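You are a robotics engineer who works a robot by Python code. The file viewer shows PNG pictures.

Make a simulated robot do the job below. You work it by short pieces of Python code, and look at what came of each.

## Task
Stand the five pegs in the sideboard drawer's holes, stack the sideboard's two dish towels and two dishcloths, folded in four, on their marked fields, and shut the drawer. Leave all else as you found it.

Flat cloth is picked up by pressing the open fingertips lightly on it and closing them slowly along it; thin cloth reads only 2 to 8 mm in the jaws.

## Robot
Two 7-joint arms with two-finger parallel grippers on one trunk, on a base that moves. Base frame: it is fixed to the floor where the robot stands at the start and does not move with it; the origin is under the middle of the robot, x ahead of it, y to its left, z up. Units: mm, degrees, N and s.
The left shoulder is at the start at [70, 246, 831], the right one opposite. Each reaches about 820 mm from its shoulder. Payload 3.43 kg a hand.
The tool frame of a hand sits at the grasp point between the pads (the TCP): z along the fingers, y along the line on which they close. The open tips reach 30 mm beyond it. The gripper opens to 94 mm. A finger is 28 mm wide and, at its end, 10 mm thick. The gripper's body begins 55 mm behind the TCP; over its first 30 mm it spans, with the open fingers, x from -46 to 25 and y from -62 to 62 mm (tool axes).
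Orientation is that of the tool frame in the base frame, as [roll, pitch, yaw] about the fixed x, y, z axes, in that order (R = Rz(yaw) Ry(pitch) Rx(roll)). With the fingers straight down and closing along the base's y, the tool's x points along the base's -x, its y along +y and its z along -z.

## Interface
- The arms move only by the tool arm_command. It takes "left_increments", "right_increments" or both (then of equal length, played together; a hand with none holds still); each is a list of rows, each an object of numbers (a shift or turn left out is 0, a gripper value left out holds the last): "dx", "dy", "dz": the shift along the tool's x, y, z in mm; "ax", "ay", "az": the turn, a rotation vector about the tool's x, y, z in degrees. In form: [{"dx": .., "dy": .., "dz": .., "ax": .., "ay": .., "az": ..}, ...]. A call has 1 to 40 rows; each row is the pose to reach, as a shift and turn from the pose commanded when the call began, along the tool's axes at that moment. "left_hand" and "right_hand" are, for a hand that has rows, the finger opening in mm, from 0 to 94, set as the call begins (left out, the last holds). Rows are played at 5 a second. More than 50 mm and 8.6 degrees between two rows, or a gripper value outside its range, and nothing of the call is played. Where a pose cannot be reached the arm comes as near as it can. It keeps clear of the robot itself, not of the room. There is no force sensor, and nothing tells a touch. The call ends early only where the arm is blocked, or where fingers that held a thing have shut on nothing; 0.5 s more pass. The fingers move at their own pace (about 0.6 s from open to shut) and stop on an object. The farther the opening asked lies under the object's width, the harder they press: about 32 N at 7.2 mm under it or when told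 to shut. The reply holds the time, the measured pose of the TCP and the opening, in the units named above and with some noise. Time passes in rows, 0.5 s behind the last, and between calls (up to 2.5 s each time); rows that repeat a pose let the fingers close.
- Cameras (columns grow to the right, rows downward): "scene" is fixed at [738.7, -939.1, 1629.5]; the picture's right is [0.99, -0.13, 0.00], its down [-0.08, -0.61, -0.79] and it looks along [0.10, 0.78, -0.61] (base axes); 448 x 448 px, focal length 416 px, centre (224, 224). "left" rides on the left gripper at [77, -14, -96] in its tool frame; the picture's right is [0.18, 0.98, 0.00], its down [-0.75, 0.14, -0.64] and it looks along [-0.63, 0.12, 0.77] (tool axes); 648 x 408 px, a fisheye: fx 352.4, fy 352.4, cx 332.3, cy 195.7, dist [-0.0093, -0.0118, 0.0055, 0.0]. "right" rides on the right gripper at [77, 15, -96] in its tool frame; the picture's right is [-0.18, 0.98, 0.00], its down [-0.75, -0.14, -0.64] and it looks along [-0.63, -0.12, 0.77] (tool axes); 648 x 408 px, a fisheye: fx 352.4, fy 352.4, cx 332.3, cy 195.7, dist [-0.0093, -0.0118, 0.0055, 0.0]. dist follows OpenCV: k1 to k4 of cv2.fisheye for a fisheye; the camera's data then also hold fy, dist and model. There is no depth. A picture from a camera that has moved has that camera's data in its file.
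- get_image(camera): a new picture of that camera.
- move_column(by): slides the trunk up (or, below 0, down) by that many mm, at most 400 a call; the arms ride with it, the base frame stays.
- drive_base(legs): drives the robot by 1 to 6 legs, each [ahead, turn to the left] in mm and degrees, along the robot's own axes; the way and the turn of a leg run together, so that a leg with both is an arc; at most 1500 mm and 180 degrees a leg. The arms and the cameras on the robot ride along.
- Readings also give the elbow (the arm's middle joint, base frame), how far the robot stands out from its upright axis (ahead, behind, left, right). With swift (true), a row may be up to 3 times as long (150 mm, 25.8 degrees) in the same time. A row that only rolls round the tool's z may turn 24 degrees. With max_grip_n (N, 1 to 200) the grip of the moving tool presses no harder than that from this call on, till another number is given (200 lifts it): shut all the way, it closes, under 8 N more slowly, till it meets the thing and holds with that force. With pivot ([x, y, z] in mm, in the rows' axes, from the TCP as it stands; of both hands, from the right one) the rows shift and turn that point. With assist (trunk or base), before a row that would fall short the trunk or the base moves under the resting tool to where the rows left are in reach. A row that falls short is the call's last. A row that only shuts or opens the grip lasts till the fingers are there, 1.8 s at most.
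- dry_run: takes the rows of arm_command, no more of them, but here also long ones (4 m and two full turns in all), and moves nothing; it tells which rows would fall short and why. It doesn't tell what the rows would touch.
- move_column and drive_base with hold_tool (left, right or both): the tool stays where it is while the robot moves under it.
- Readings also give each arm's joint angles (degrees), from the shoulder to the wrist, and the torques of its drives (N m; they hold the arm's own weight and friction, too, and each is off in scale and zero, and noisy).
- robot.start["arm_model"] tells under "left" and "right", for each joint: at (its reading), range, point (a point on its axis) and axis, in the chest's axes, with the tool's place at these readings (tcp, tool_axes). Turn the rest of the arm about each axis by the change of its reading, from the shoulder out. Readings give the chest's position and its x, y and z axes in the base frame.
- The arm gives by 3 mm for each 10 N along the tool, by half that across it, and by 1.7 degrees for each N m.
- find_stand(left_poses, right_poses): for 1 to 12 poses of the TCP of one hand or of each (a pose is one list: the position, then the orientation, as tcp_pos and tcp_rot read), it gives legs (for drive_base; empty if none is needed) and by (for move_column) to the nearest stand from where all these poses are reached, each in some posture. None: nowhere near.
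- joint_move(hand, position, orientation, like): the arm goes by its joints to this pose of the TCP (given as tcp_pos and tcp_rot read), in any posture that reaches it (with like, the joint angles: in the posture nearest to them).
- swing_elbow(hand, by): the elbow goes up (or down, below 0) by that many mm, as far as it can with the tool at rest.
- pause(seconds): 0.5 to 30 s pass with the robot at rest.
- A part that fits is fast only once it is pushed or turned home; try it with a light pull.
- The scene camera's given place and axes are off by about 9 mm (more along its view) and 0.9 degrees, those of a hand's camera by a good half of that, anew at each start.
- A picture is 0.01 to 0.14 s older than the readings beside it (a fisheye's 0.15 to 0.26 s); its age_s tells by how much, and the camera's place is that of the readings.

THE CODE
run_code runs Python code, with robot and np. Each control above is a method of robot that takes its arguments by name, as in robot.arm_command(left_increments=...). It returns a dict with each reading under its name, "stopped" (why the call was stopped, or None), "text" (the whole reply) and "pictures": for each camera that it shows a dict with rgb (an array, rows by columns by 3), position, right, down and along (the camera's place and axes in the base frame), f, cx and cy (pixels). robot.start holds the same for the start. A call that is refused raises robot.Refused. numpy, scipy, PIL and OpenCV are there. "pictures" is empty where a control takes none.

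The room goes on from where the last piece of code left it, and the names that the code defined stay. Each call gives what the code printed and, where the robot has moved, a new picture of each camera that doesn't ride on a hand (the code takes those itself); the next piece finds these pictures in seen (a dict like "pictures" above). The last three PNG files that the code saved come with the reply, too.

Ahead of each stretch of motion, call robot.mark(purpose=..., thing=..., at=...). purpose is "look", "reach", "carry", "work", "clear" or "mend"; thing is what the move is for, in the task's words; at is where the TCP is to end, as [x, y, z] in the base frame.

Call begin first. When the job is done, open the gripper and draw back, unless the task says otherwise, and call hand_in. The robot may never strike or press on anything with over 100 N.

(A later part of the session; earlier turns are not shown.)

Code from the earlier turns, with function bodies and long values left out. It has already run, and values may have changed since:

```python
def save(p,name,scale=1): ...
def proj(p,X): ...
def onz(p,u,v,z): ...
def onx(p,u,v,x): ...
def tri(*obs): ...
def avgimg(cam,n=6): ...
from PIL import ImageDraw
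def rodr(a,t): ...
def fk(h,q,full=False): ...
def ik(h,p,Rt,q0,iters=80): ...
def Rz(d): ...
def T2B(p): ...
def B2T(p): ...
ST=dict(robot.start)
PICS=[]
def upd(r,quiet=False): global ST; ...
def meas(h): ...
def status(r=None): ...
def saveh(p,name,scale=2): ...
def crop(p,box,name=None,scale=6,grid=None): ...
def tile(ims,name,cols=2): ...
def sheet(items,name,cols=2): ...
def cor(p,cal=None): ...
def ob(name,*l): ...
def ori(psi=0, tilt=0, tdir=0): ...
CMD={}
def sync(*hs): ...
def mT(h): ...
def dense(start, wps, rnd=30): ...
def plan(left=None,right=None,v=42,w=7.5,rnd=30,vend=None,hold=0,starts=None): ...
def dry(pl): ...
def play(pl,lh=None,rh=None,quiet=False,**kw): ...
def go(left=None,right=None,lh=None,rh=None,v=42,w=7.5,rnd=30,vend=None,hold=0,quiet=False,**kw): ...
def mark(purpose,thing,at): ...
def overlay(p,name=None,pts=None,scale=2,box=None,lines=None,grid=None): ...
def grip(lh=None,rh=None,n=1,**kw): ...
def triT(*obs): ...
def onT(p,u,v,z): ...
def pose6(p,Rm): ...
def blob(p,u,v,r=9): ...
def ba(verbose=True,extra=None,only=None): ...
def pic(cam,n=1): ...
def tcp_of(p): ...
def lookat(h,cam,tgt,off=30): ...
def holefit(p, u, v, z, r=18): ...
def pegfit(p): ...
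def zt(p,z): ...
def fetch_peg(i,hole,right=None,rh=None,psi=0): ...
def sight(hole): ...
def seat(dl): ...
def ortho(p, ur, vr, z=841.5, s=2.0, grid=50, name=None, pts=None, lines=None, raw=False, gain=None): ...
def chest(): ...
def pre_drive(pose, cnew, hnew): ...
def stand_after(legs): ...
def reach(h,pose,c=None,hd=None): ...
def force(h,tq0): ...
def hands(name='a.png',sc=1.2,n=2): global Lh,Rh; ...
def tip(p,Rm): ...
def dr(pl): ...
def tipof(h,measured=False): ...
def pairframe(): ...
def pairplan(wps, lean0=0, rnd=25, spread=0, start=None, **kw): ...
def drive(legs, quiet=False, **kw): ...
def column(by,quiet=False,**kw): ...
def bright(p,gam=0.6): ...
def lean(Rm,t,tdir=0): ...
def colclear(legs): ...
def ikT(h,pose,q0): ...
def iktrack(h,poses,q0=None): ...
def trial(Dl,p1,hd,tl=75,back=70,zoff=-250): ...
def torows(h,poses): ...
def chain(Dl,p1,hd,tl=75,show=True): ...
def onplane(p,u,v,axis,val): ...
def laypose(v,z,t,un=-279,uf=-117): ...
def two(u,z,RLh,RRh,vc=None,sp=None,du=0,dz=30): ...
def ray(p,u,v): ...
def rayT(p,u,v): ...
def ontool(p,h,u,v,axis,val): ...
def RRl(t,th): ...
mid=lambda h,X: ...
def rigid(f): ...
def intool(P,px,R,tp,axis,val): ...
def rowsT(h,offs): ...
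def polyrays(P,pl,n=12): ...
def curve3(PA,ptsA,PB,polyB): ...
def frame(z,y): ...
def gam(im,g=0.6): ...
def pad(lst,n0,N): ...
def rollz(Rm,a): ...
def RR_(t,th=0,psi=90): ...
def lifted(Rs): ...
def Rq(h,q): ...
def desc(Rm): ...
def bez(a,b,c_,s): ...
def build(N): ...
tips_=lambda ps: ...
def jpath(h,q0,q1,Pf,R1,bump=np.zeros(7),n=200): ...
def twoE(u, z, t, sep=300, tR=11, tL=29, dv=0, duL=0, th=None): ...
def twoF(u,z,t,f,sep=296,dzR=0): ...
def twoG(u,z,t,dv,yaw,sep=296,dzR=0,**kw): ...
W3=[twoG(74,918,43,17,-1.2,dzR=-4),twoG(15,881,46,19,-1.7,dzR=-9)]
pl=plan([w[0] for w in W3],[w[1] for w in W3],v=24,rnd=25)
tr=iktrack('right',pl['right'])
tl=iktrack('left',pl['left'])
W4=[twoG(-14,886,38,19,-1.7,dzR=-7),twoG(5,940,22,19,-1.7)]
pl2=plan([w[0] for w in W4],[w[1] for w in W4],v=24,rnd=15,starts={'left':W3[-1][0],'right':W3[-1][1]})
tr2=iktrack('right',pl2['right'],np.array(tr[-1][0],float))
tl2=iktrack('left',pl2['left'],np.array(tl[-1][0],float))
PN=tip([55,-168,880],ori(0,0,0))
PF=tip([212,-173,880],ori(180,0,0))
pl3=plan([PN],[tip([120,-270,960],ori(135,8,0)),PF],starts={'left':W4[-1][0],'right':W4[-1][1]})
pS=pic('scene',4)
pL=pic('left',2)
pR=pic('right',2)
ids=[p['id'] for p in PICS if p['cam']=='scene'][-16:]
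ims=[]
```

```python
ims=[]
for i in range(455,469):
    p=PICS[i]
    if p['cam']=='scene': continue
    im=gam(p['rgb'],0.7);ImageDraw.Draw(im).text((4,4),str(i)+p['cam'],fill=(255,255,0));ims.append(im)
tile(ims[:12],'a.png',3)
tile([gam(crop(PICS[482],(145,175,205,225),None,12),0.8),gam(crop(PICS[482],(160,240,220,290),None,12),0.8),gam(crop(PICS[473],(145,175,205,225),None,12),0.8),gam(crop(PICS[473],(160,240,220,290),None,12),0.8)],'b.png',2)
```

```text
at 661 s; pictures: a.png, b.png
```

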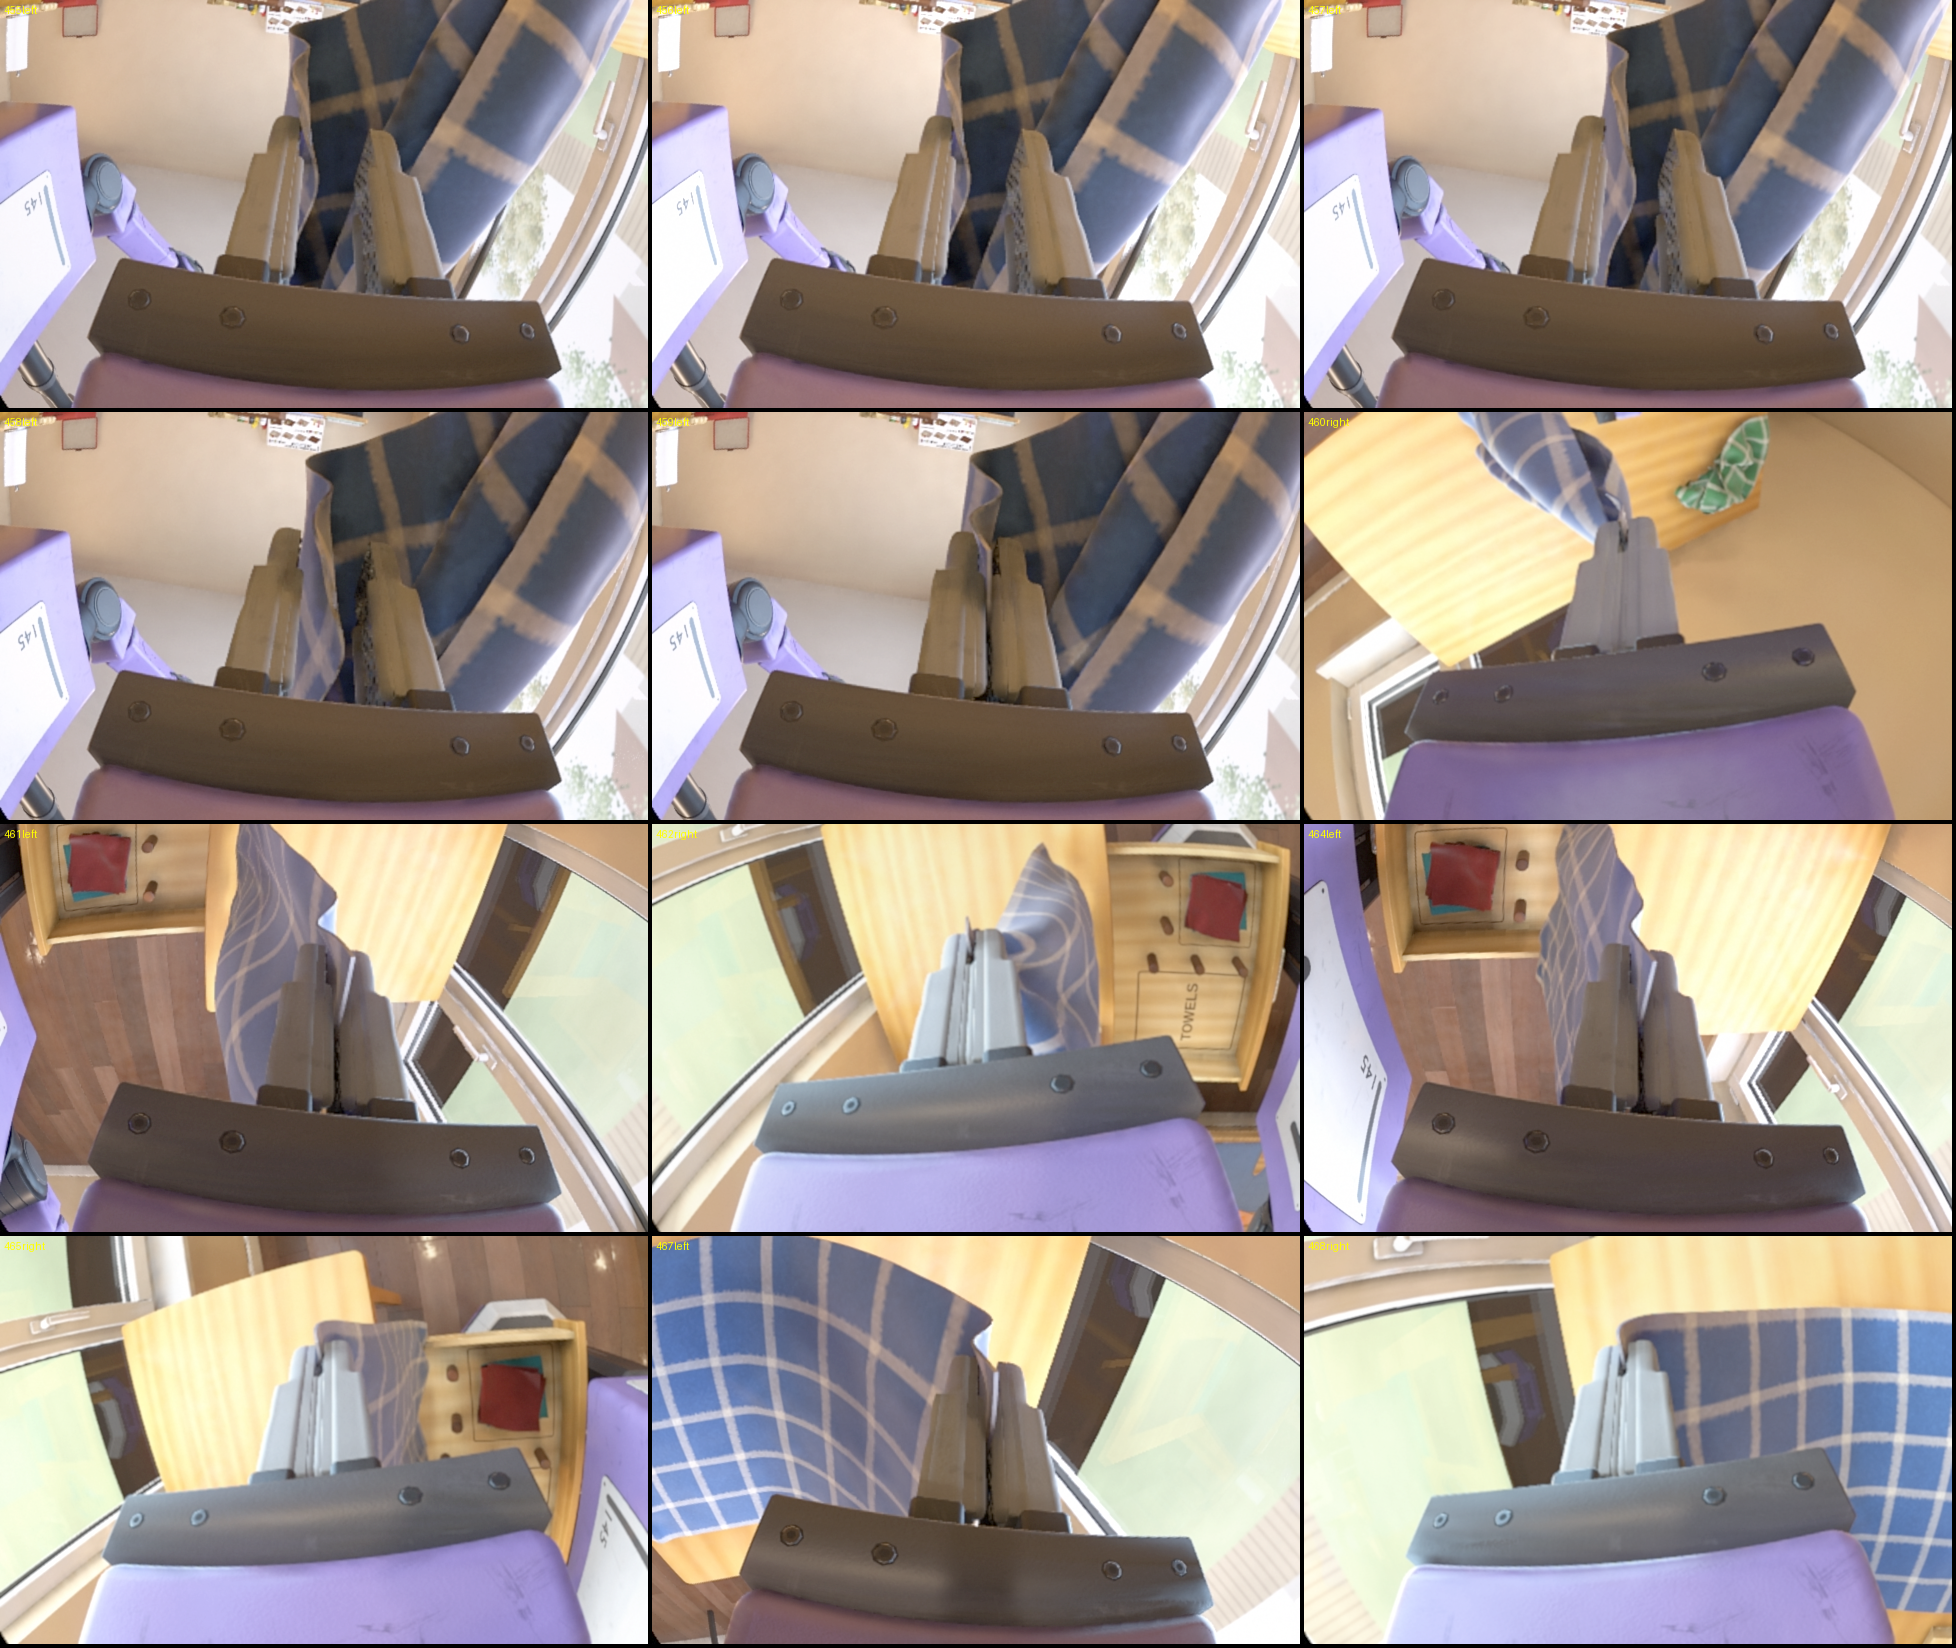

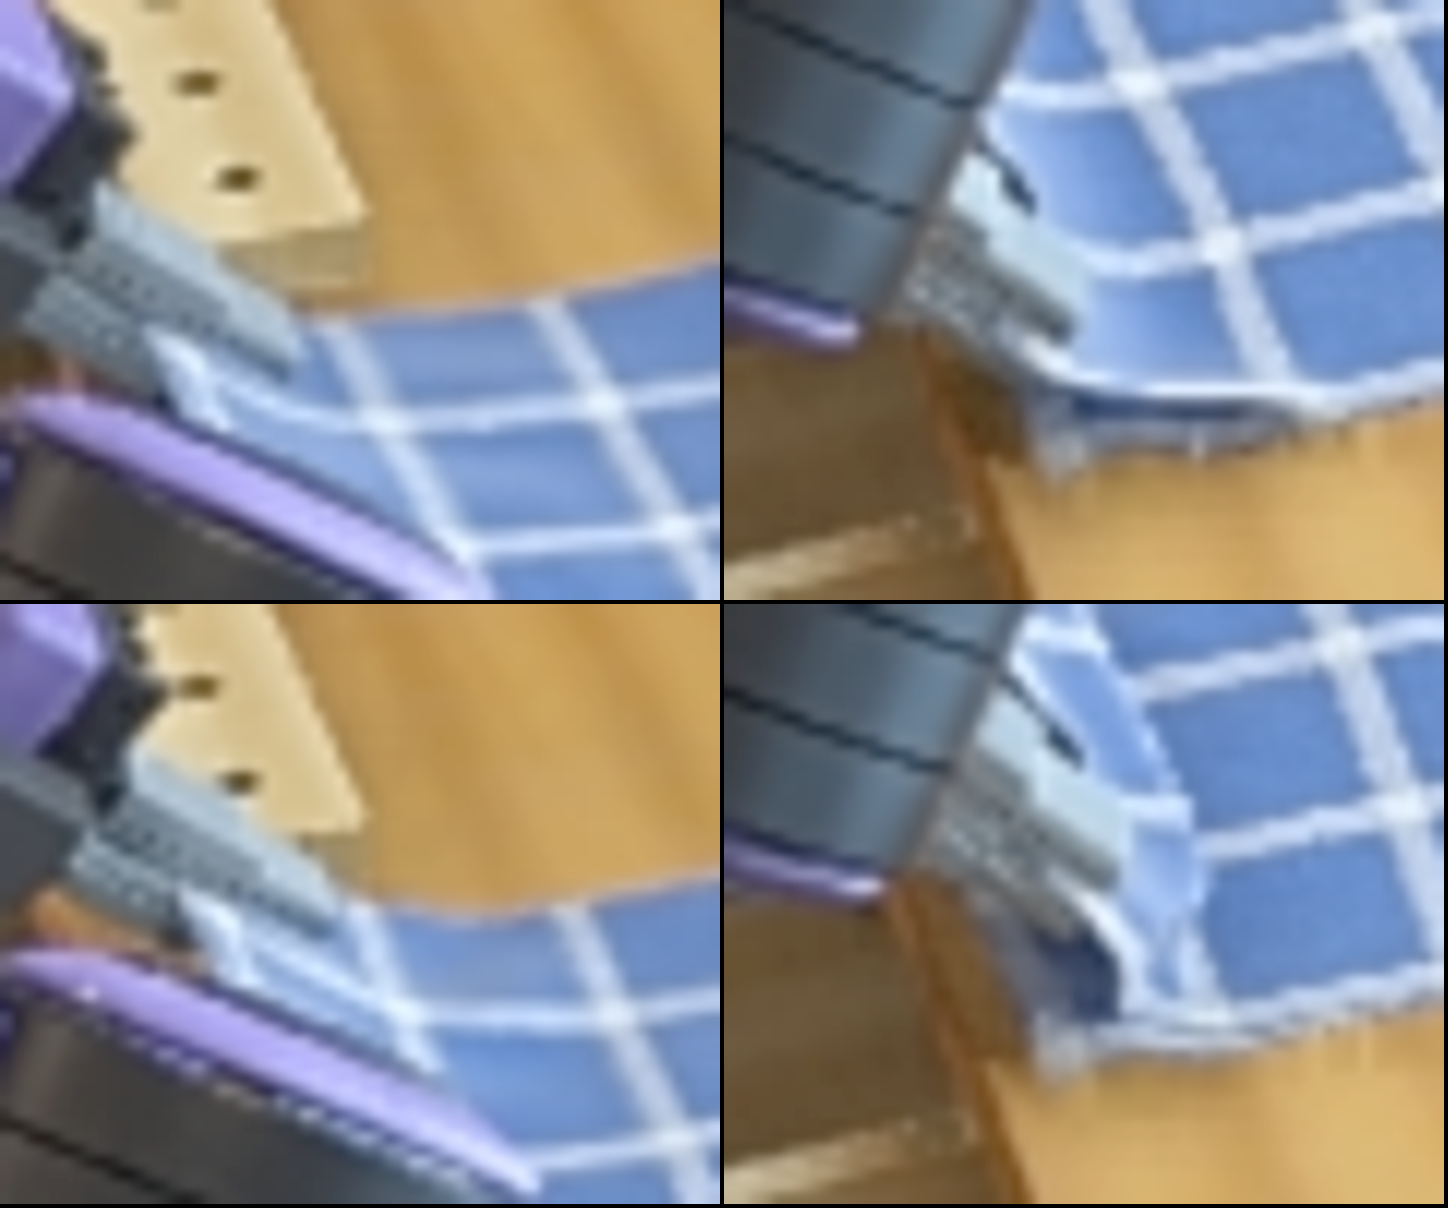

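```python
W4=[twoG(-27,887,39,19,-1.7,dzR=-7),twoG(-14,940,24,19,-1.7)]
pl=plan([w[0] for w in W4],[w[1] for w in W4],v=22,rnd=14)
pl={h:[CMD[h]]*2+x for h,x in pl.items()}
if dr(pl):
    mark('clear','blue dish towel',W4[-1][0][0])
    play(pl,lh=22,rh=22)
    pS=pic('scene',4);pL=pic('left',2);pR=pic('right',2)
    ortho(pS,(-60,400),(-440,120),z=845,s=1.8,name='a.png')
    tile([gam(pL['rgb'],0.8),gam(pR['rgb'],0.8)],'b.png',2)
```

```text
9 rows: every row is in reach
left T [ -9.9 -18.9 941.2] z [0.41, -0.01, -0.91] y [0.91, -0.03, 0.41] gap 22.4 q [101, 34, 52, 135, -110, -80, 44]
right T [ -22.7 -303.8  955.1] z [0.37, -0.39, -0.85] y [-0.91, 0.02, -0.41] gap 22.0 q [77, 47, 72, 137, -4, 131, 143]
t 665.6 chest T [-376.8 -119.8 1252.1] hd 0.66
rows 9 err {'left': array([ 0.1, -0.8,  0.3]), 'right': array([ 2.2, -1.3, -0.3])} {'left': np.float64(0.22), 'right': np.float64(0.18)}
at 666 s; pictures: scene, a.png, b.png
```

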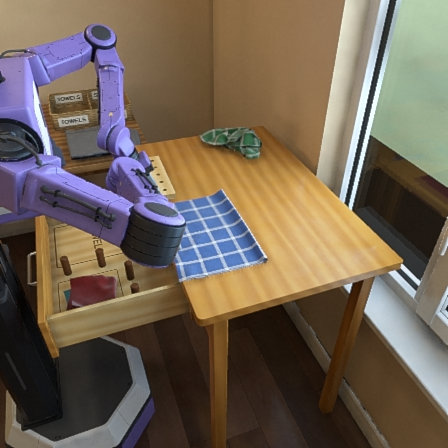

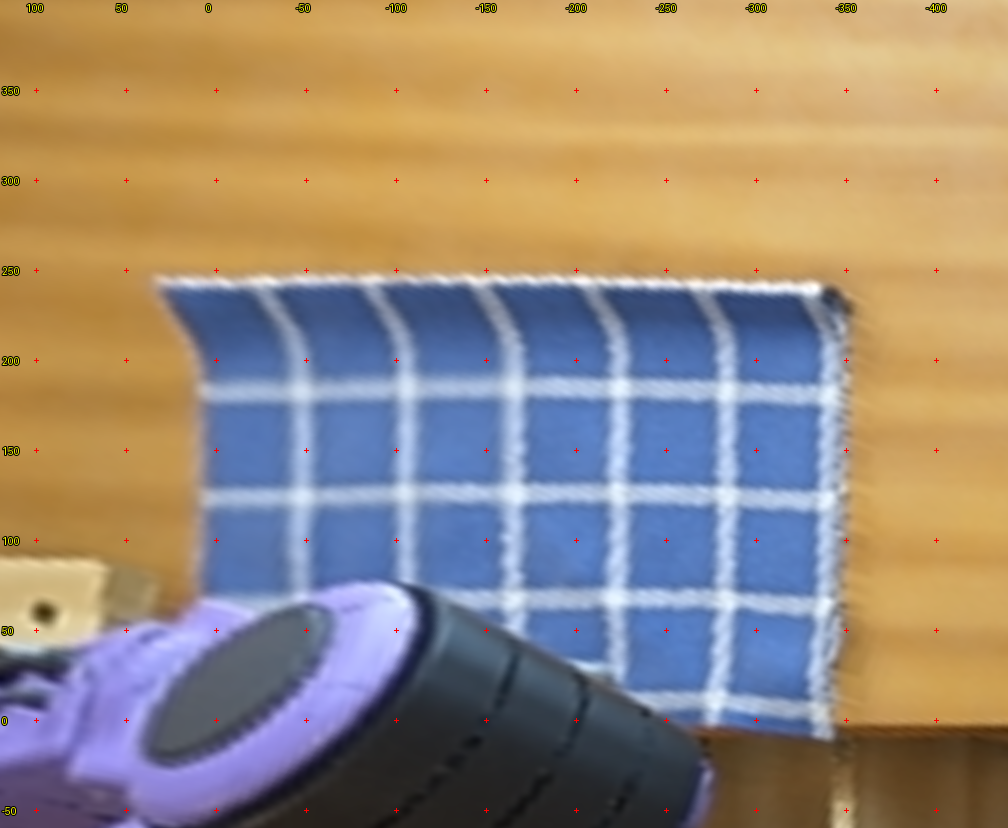

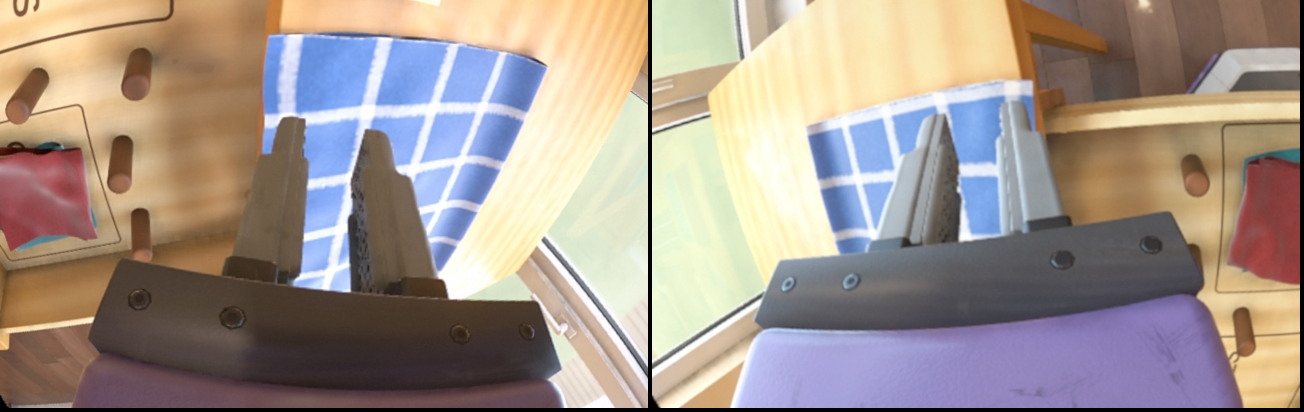

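```python
tile([crop(pL,(480,20,600,140),None,6,20),crop(pS,(205,180,245,220),None,18,10),crop(pR,(130,100,230,200),None,7,20),crop(pS,(245,240,285,280),None,18,10)],'a.png',2)
HN=tip([52,-166,900],ori(0,0,0));HF=tip([226,-166,900],ori(180,0,0))
pl=plan([tip([10,-90,925],ori(-45,10,0)),HN],[tip([115,-262,945],ori(135,8,0)),HF],v=42,w=8)
dr(pl)
print(np.round(ST['right_elbow'] if 'right_elbow' in ST else 0), list(ST.keys()))
```

```text
15 rows: every row is in reach
[ 693. -401. 1194.] ['stopped', 'text', 't', 'left_tcp_pos', 'left_tcp_rot', 'left_finger_gap', 'left_joint angles', 'left_joint torques', 'left_elbow', 'right_tcp_pos', 'right_tcp_rot', 'right_finger_gap', 'right_joint angles', 'right_joint torques', 'right_elbow', 'trunk travel left (down, up)', 'robot x, y, heading', 'stands out', 'chest position', 'chest axes', 'pictures', 'arm_model', "left joints allow a turn about the tool's z of", "right joints allow a turn about the tool's z of", 'taken']
at 666 s; pictures: scene, a.png
```

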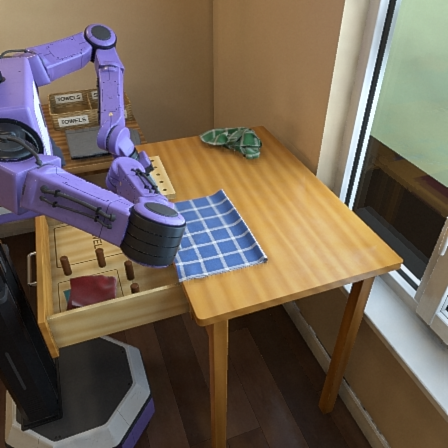

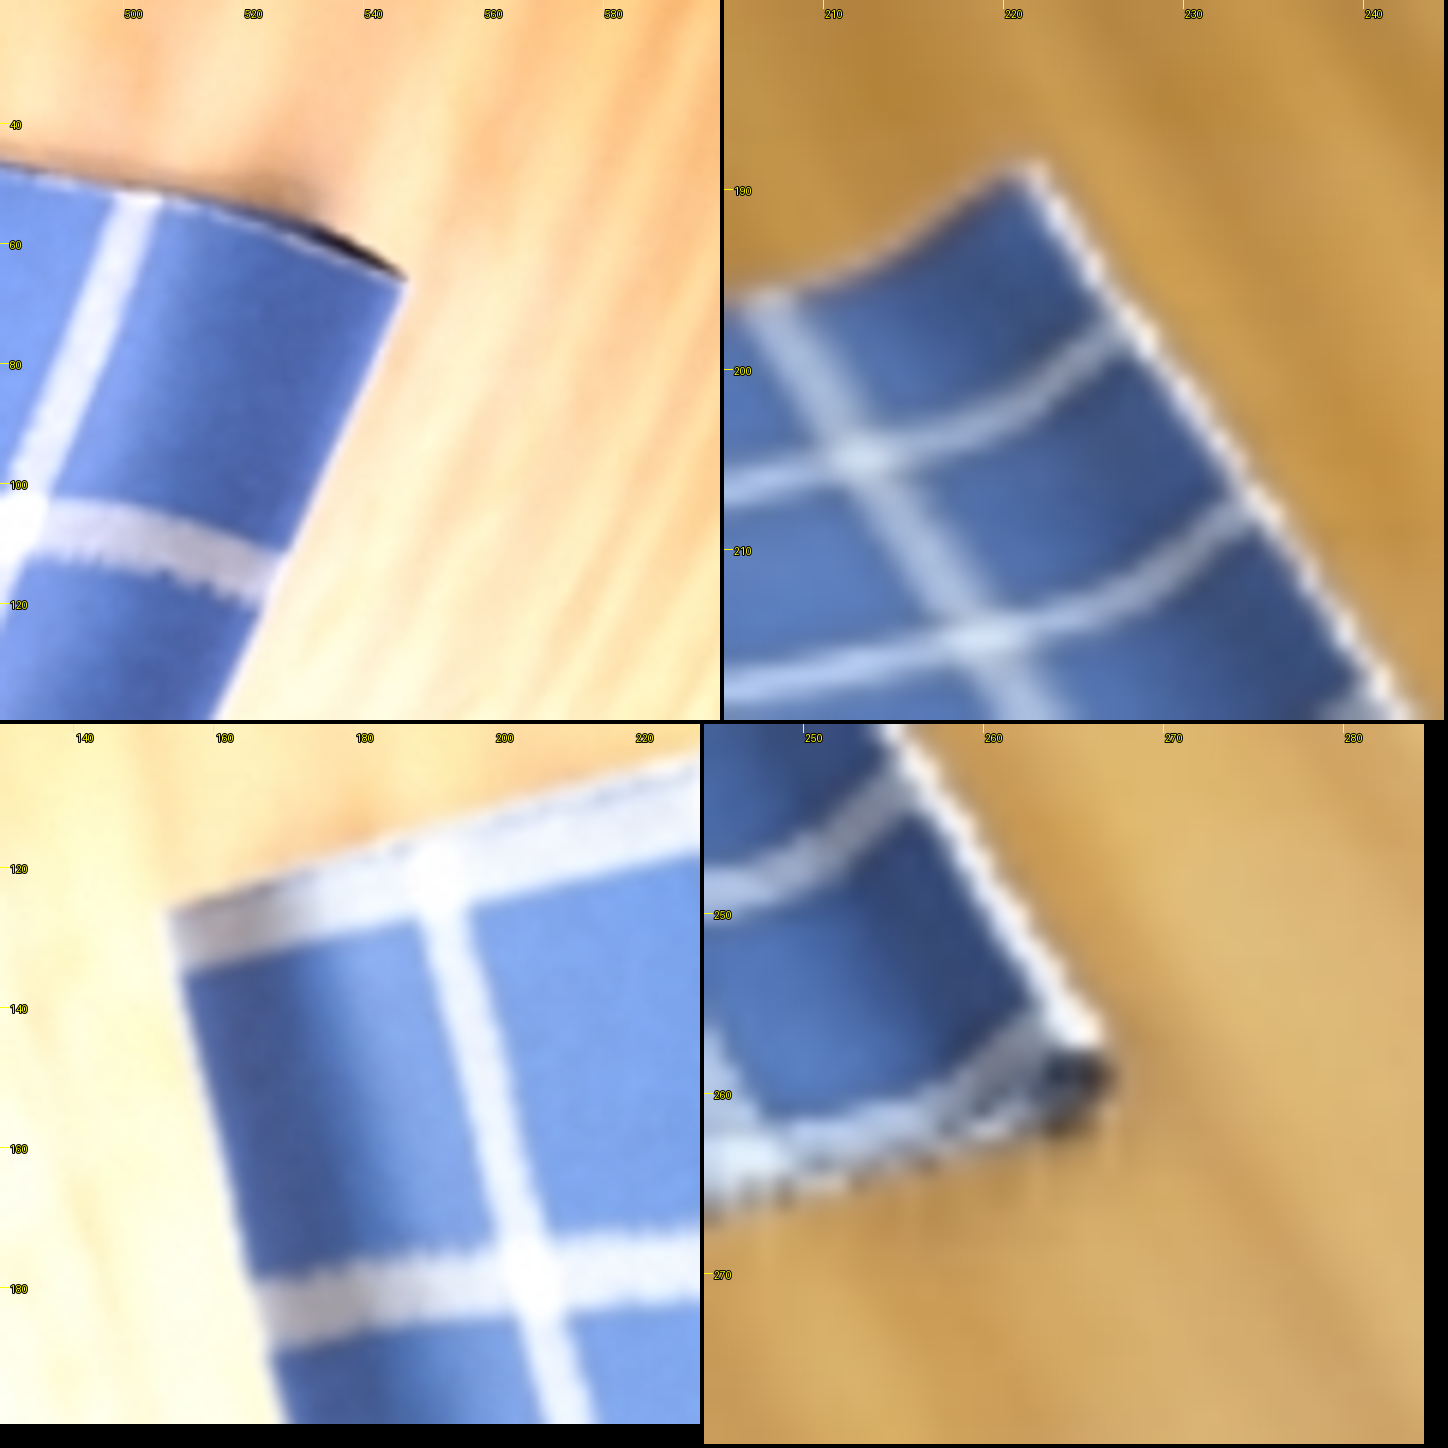

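```python
print(triT((pL,545.5,66),(pS,221.3,188.7)),triT((pL,524.5,116),(pS,226.7,197.3)),triT((pR,152,126),(pS,265.5,256.5)),triT((pR,165,184),(pS,256,242.5)))
mark('reach','blue dish towel',HF[0])
play(pl,lh=74,rh=90)
pS=pic('scene',4);pL=pic('left',2);pR=pic('right',2)
tile([overlay(pL,None,None,1.5,grid=50),overlay(pR,None,None,1.5,grid=50)],'b.png',2)
ortho(pS,(-60,400),(-440,120),z=845,s=1.8,name='a.png')
```

```text
(array([235.6,  12. , 859. ]), [0.6, 0.6]) (array([234.9, -42. , 859.3]), [0.0, 0.0]) (array([ 233.3, -345.2,  857.9]), [0.5, 0.5]) (array([ 232.8, -282.8,  859.9]), [0.8, 0.8])
left T [  53.4 -166.4  929.6] z [-0.01, 0.0, -1.0] y [-0.0, 1.0, 0.0] gap 74.4 q [92, 6, 66, 89, -65, -78, 104]
right T [ 228.8 -167.5  930. ] z [0.0, -0.0, -1.0] y [-0.0, -1.0, 0.0] gap 90.2 q [79, 10, 84, 54, 59, 92, 19]
t 669.3 chest T [-376.7 -119.7 1253.8] hd 0.66
rows 15 err {'left': array([ 1.4, -0.4, -0.4]), 'right': array([ 2.8, -1.5,  0. ])} {'left': np.float64(0.37), 'right': np.float64(0.25)}
at 669 s; pictures: scene, b.png, a.png
```

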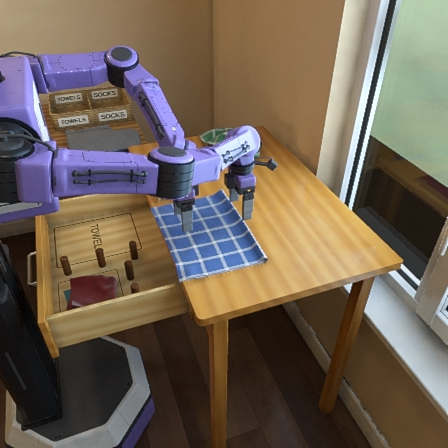

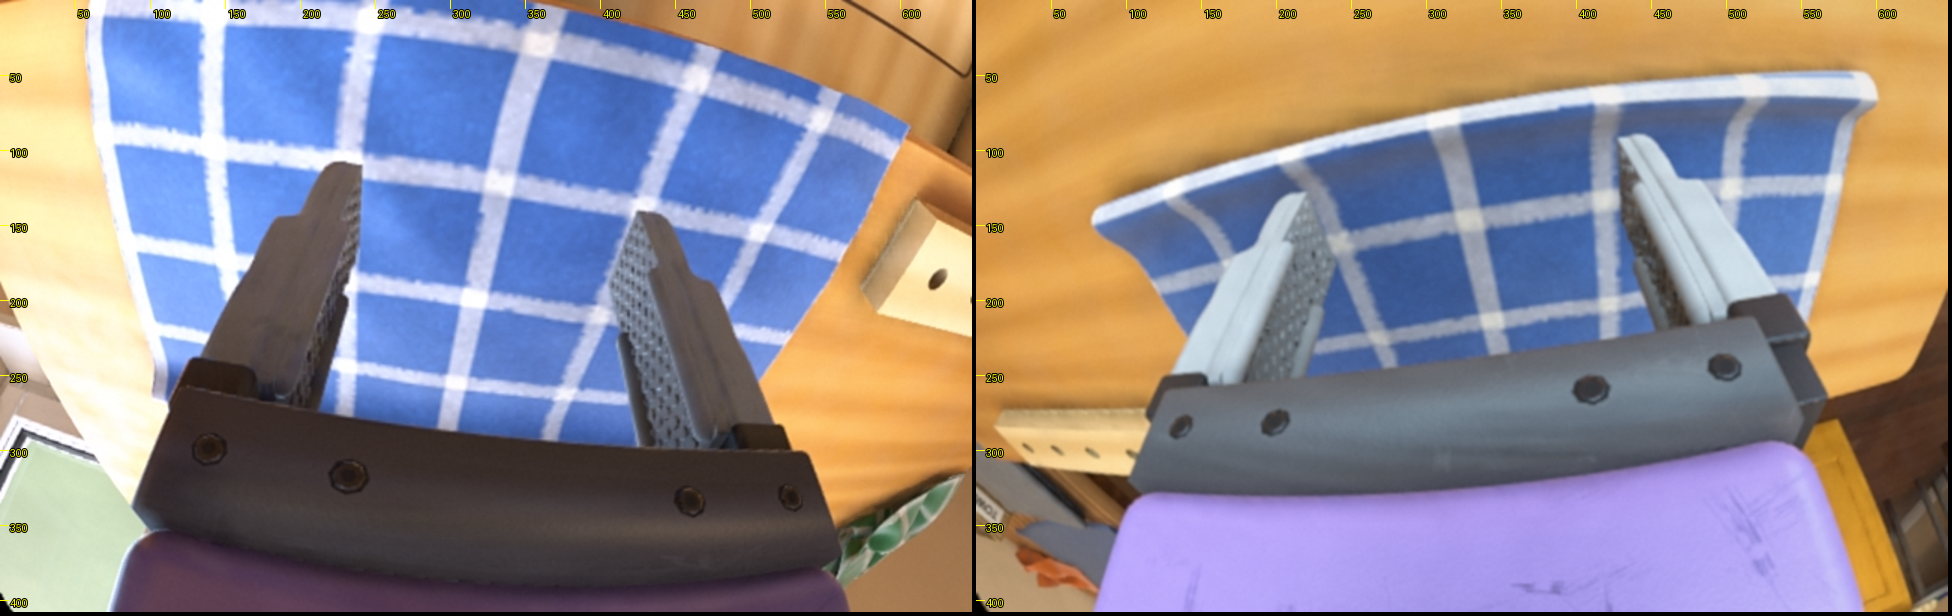

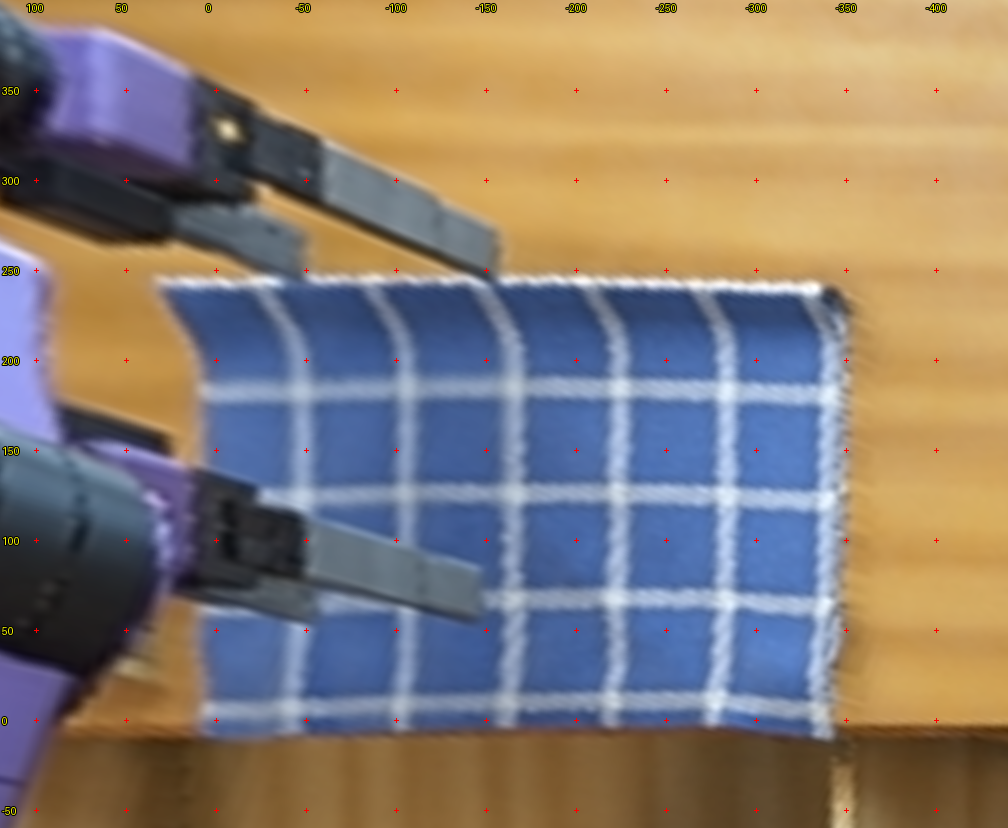

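```python
print(onT(PICS[483],253,88,841),onT(PICS[483],250,150,841),onT(PICS[484],1018-652,76,841),onT(PICS[484],1018-652,130,841))
print(onT(PICS[480],4,51,841),onT(PICS[481],1279-652,66,841))
ln=lambda u,z:[[u,15,z],[u,-350,z]]
a=overlay(pR,None,None,3,(40,20,640,220),lines=[ln(234,859)],grid=50)
b=overlay(pR,None,None,3,(40,20,640,220),lines=[ln(228,840),ln(245,840)],grid=50)
c_=crop(pR,(40,20,640,220),None,3,50)
tile([c_,a,b],'a.png',1)
tile([crop(pR,(540,30,620,130),None,8,20),crop(pL,(70,220,150,300),None,8,20)],'b.png',2)
```

```text
[ 13.8   7.4 841. ] [ 13.9 -20.7 841. ] [  12.1 -337.7  841. ] [  18.4 -312.1  841. ]
[ 21.2  11.5 841. ] [   8.9 -337.7  841. ]
at 669 s; pictures: a.png, b.png
```

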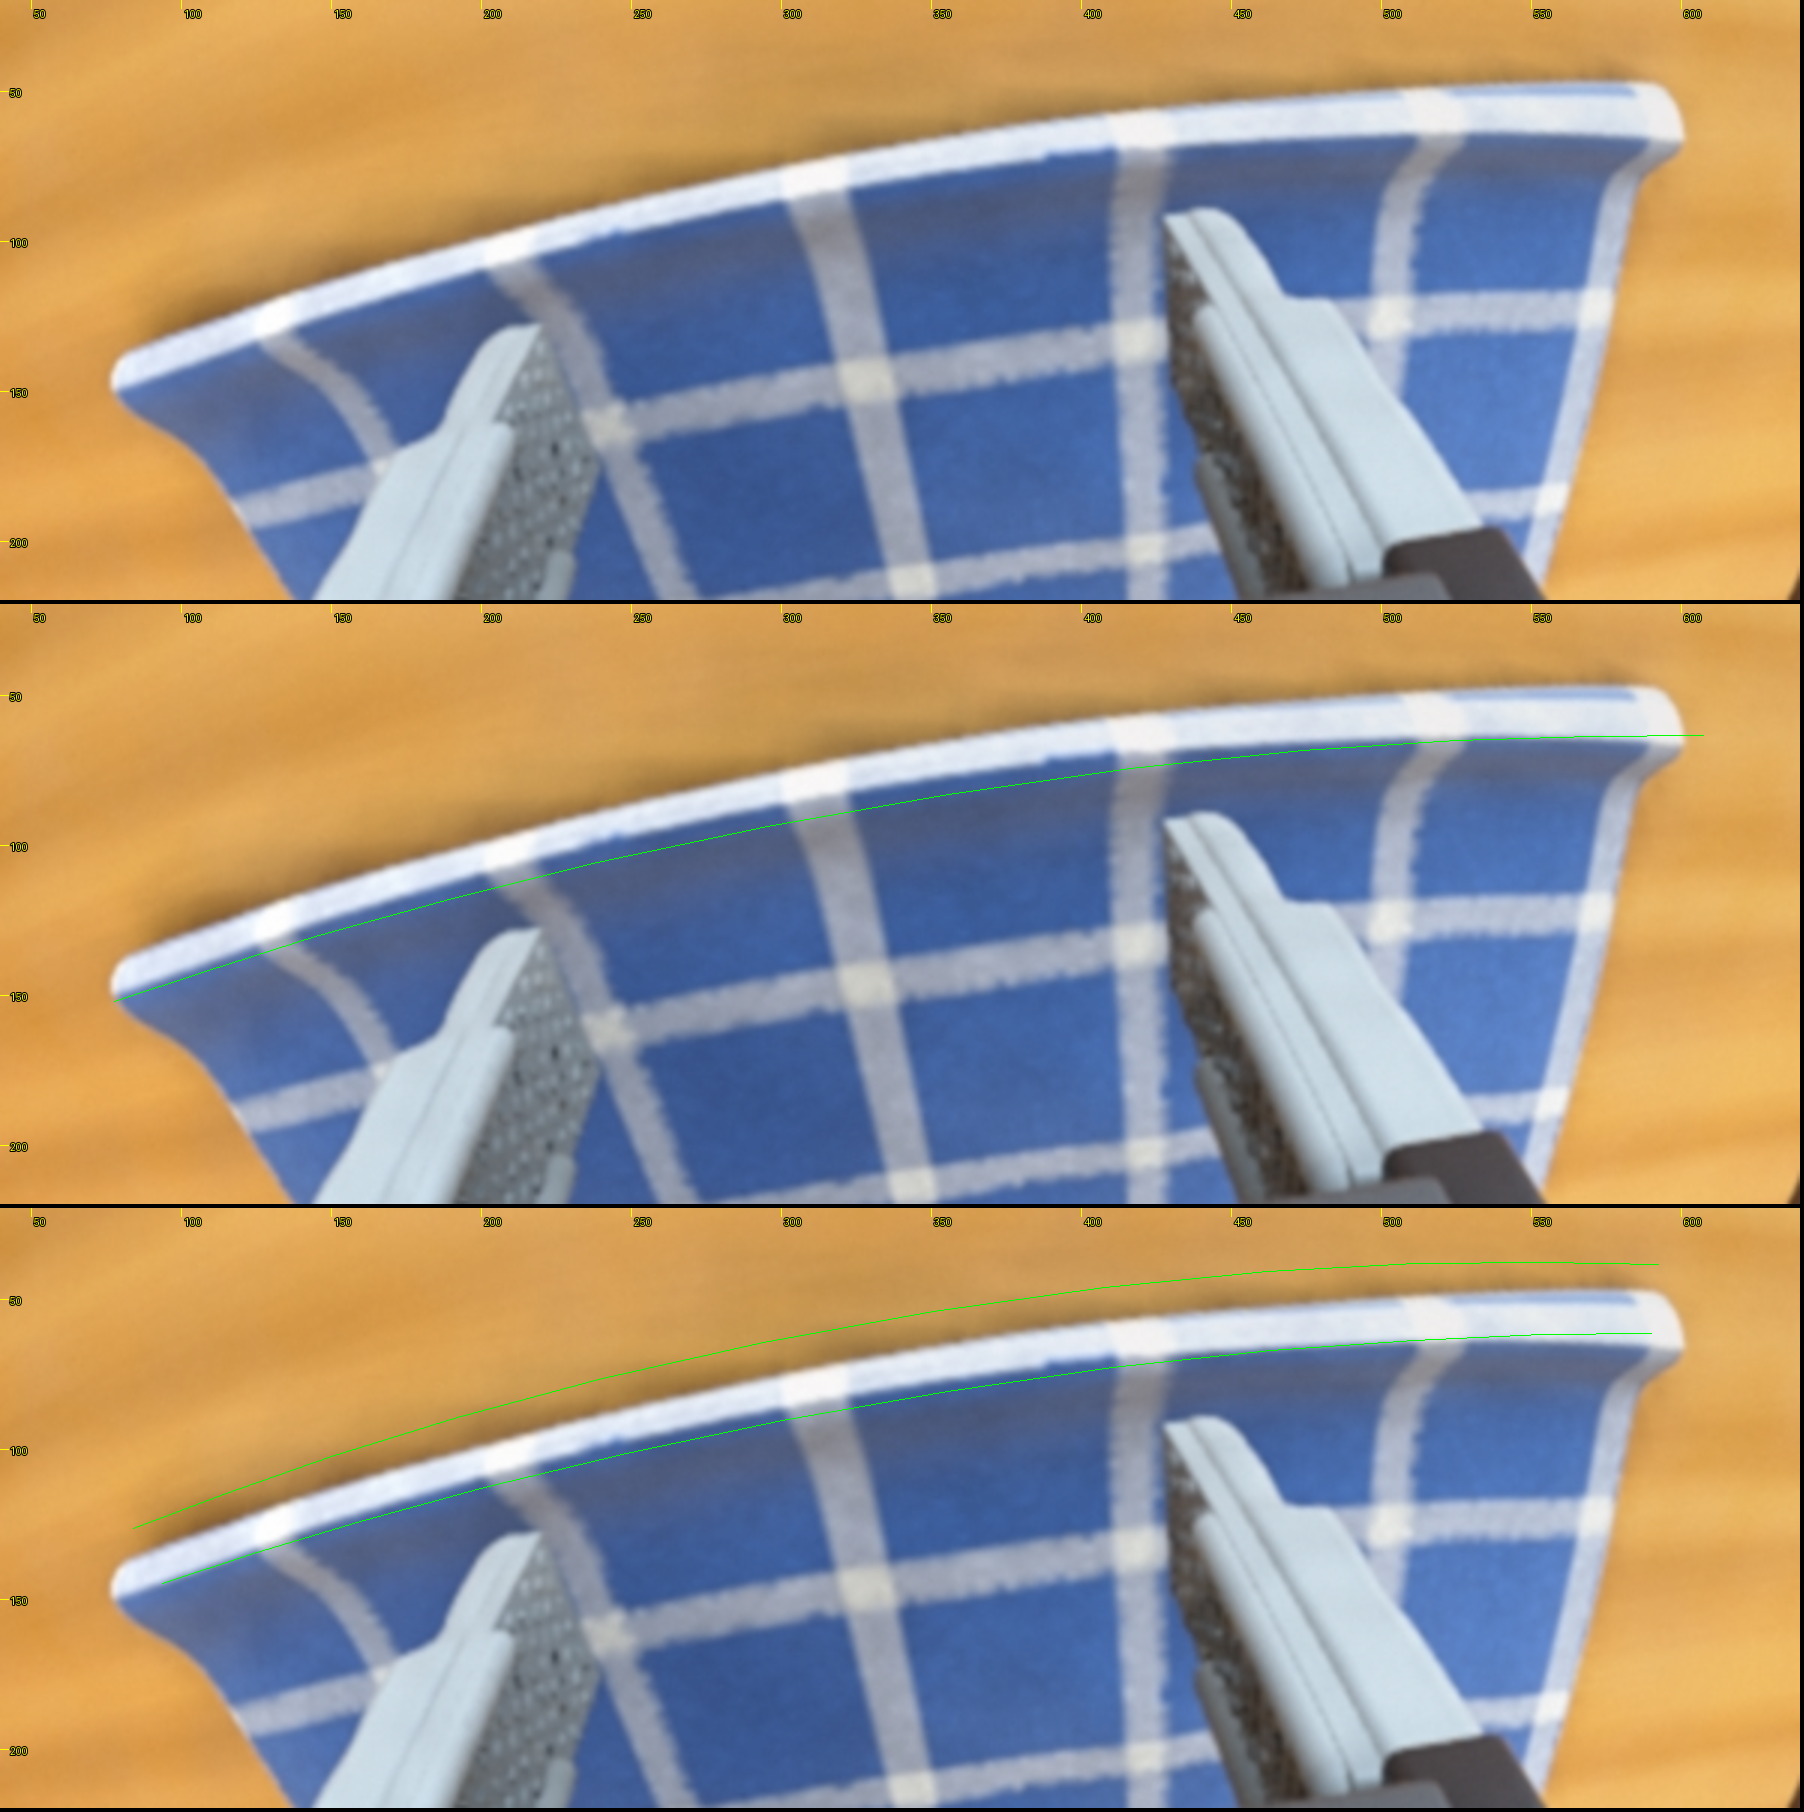

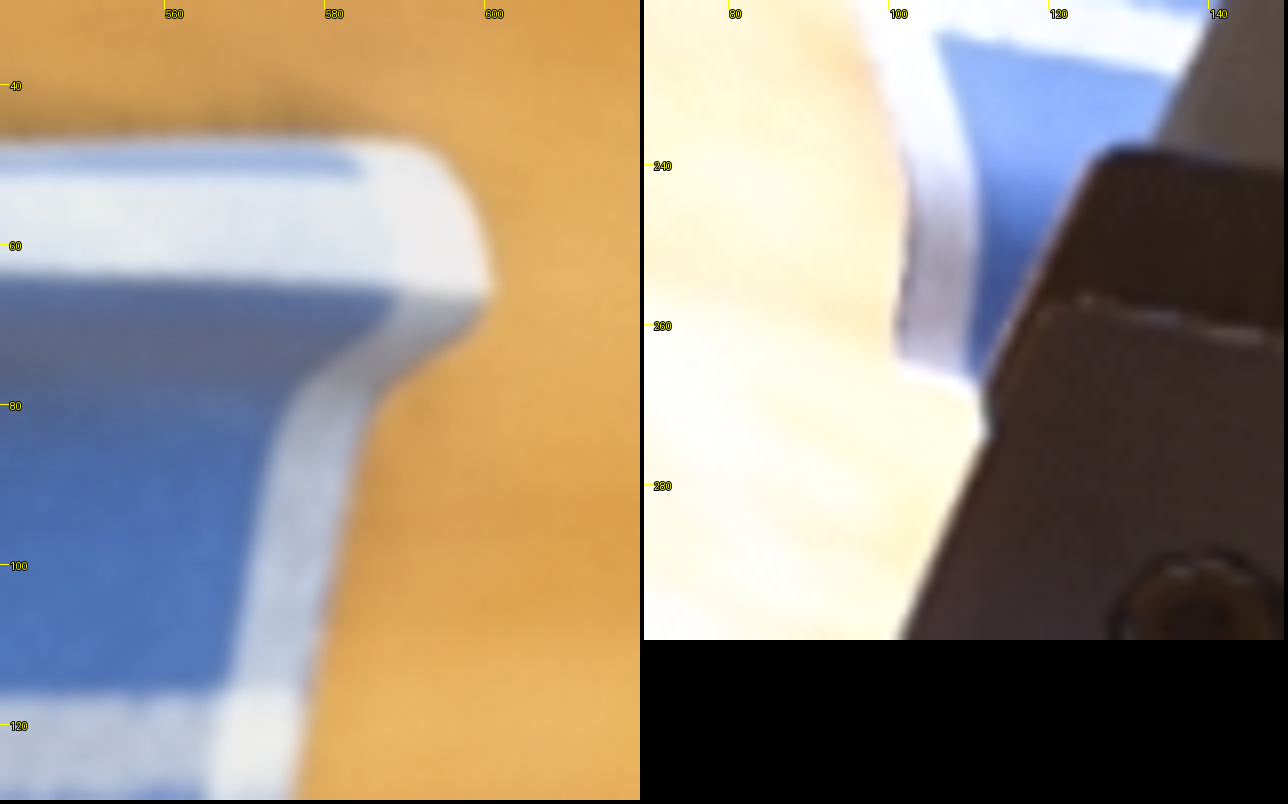

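```python
R180=ori(180,0,0)
S=[tip([214,-162,870],R180),tip([223,-162,858.5],R180),tip([235,-162,856],R180),tip([242,-162,851],R180),tip([247,-162,845.5],R180)]
pl=plan(None,S,v=9,rnd=3)
print(len(pl['right']))
pl0=plan(None,[S[0]],v=22,vend=10);pl1=plan(None,S[1:],v=7,rnd=3,starts={'right':S[0]})
pl2=plan(None,[tip([247,-163,864],R180),tip([210,-166,872],R180)],v=18,rnd=8,starts={'right':S[-1]})
pl={'right':pl0['right']+pl1['right']+[S[-1]]+pl2['right']}
print([np.round(tips_(x)).astype(int).tolist() for x in pl['right']])
mark('mend','blue dish towel',S[-1][0])
play(pl)
pS=pic('scene',4);pL=pic('left',2);pR=pic('right',2)
tile([overlay(pL,None,None,1.5,grid=50),overlay(pR,None,None,1.5,grid=50)],'b.png',2)
ortho(pS,(-60,400),(-440,120),z=845,s=1.8,name='a.png')
```

```text
11
[[223, -165, 892], [217, -163, 878], [214, -162, 870], [216, -162, 868], [219, -162, 864], [223, -162, 859], [228, -162, 857], [234, -162, 856], [239, -162, 853], [243, -162, 850], [246, -162, 847], [247, -162, 846], [247, -162, 846], [247, -162, 853], [241, -163, 865], [226, -165, 868], [216, -166, 871], [210, -166, 872]]
left T [  53.3 -166.4  929.6] z [-0.01, 0.0, -1.0] y [-0.0, 1.0, 0.0] gap 74.4 q [92, 6, 66, 89, -65, -78, 104]
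right T [ 212.4 -167.5  902.4] z [0.0, -0.0, -1.0] y [-0.0, -1.0, 0.0] gap 90.2 q [77, 11, 82, 58, 58, 89, 23]
t 673.4 chest T [-376.6 -119.9 1253.8] hd 0.66
rows 18 err {'right': array([ 2.4, -1.5,  0.4])} {'right': np.float64(0.25)}
at 673 s; pictures: scene, b.png, a.png
```

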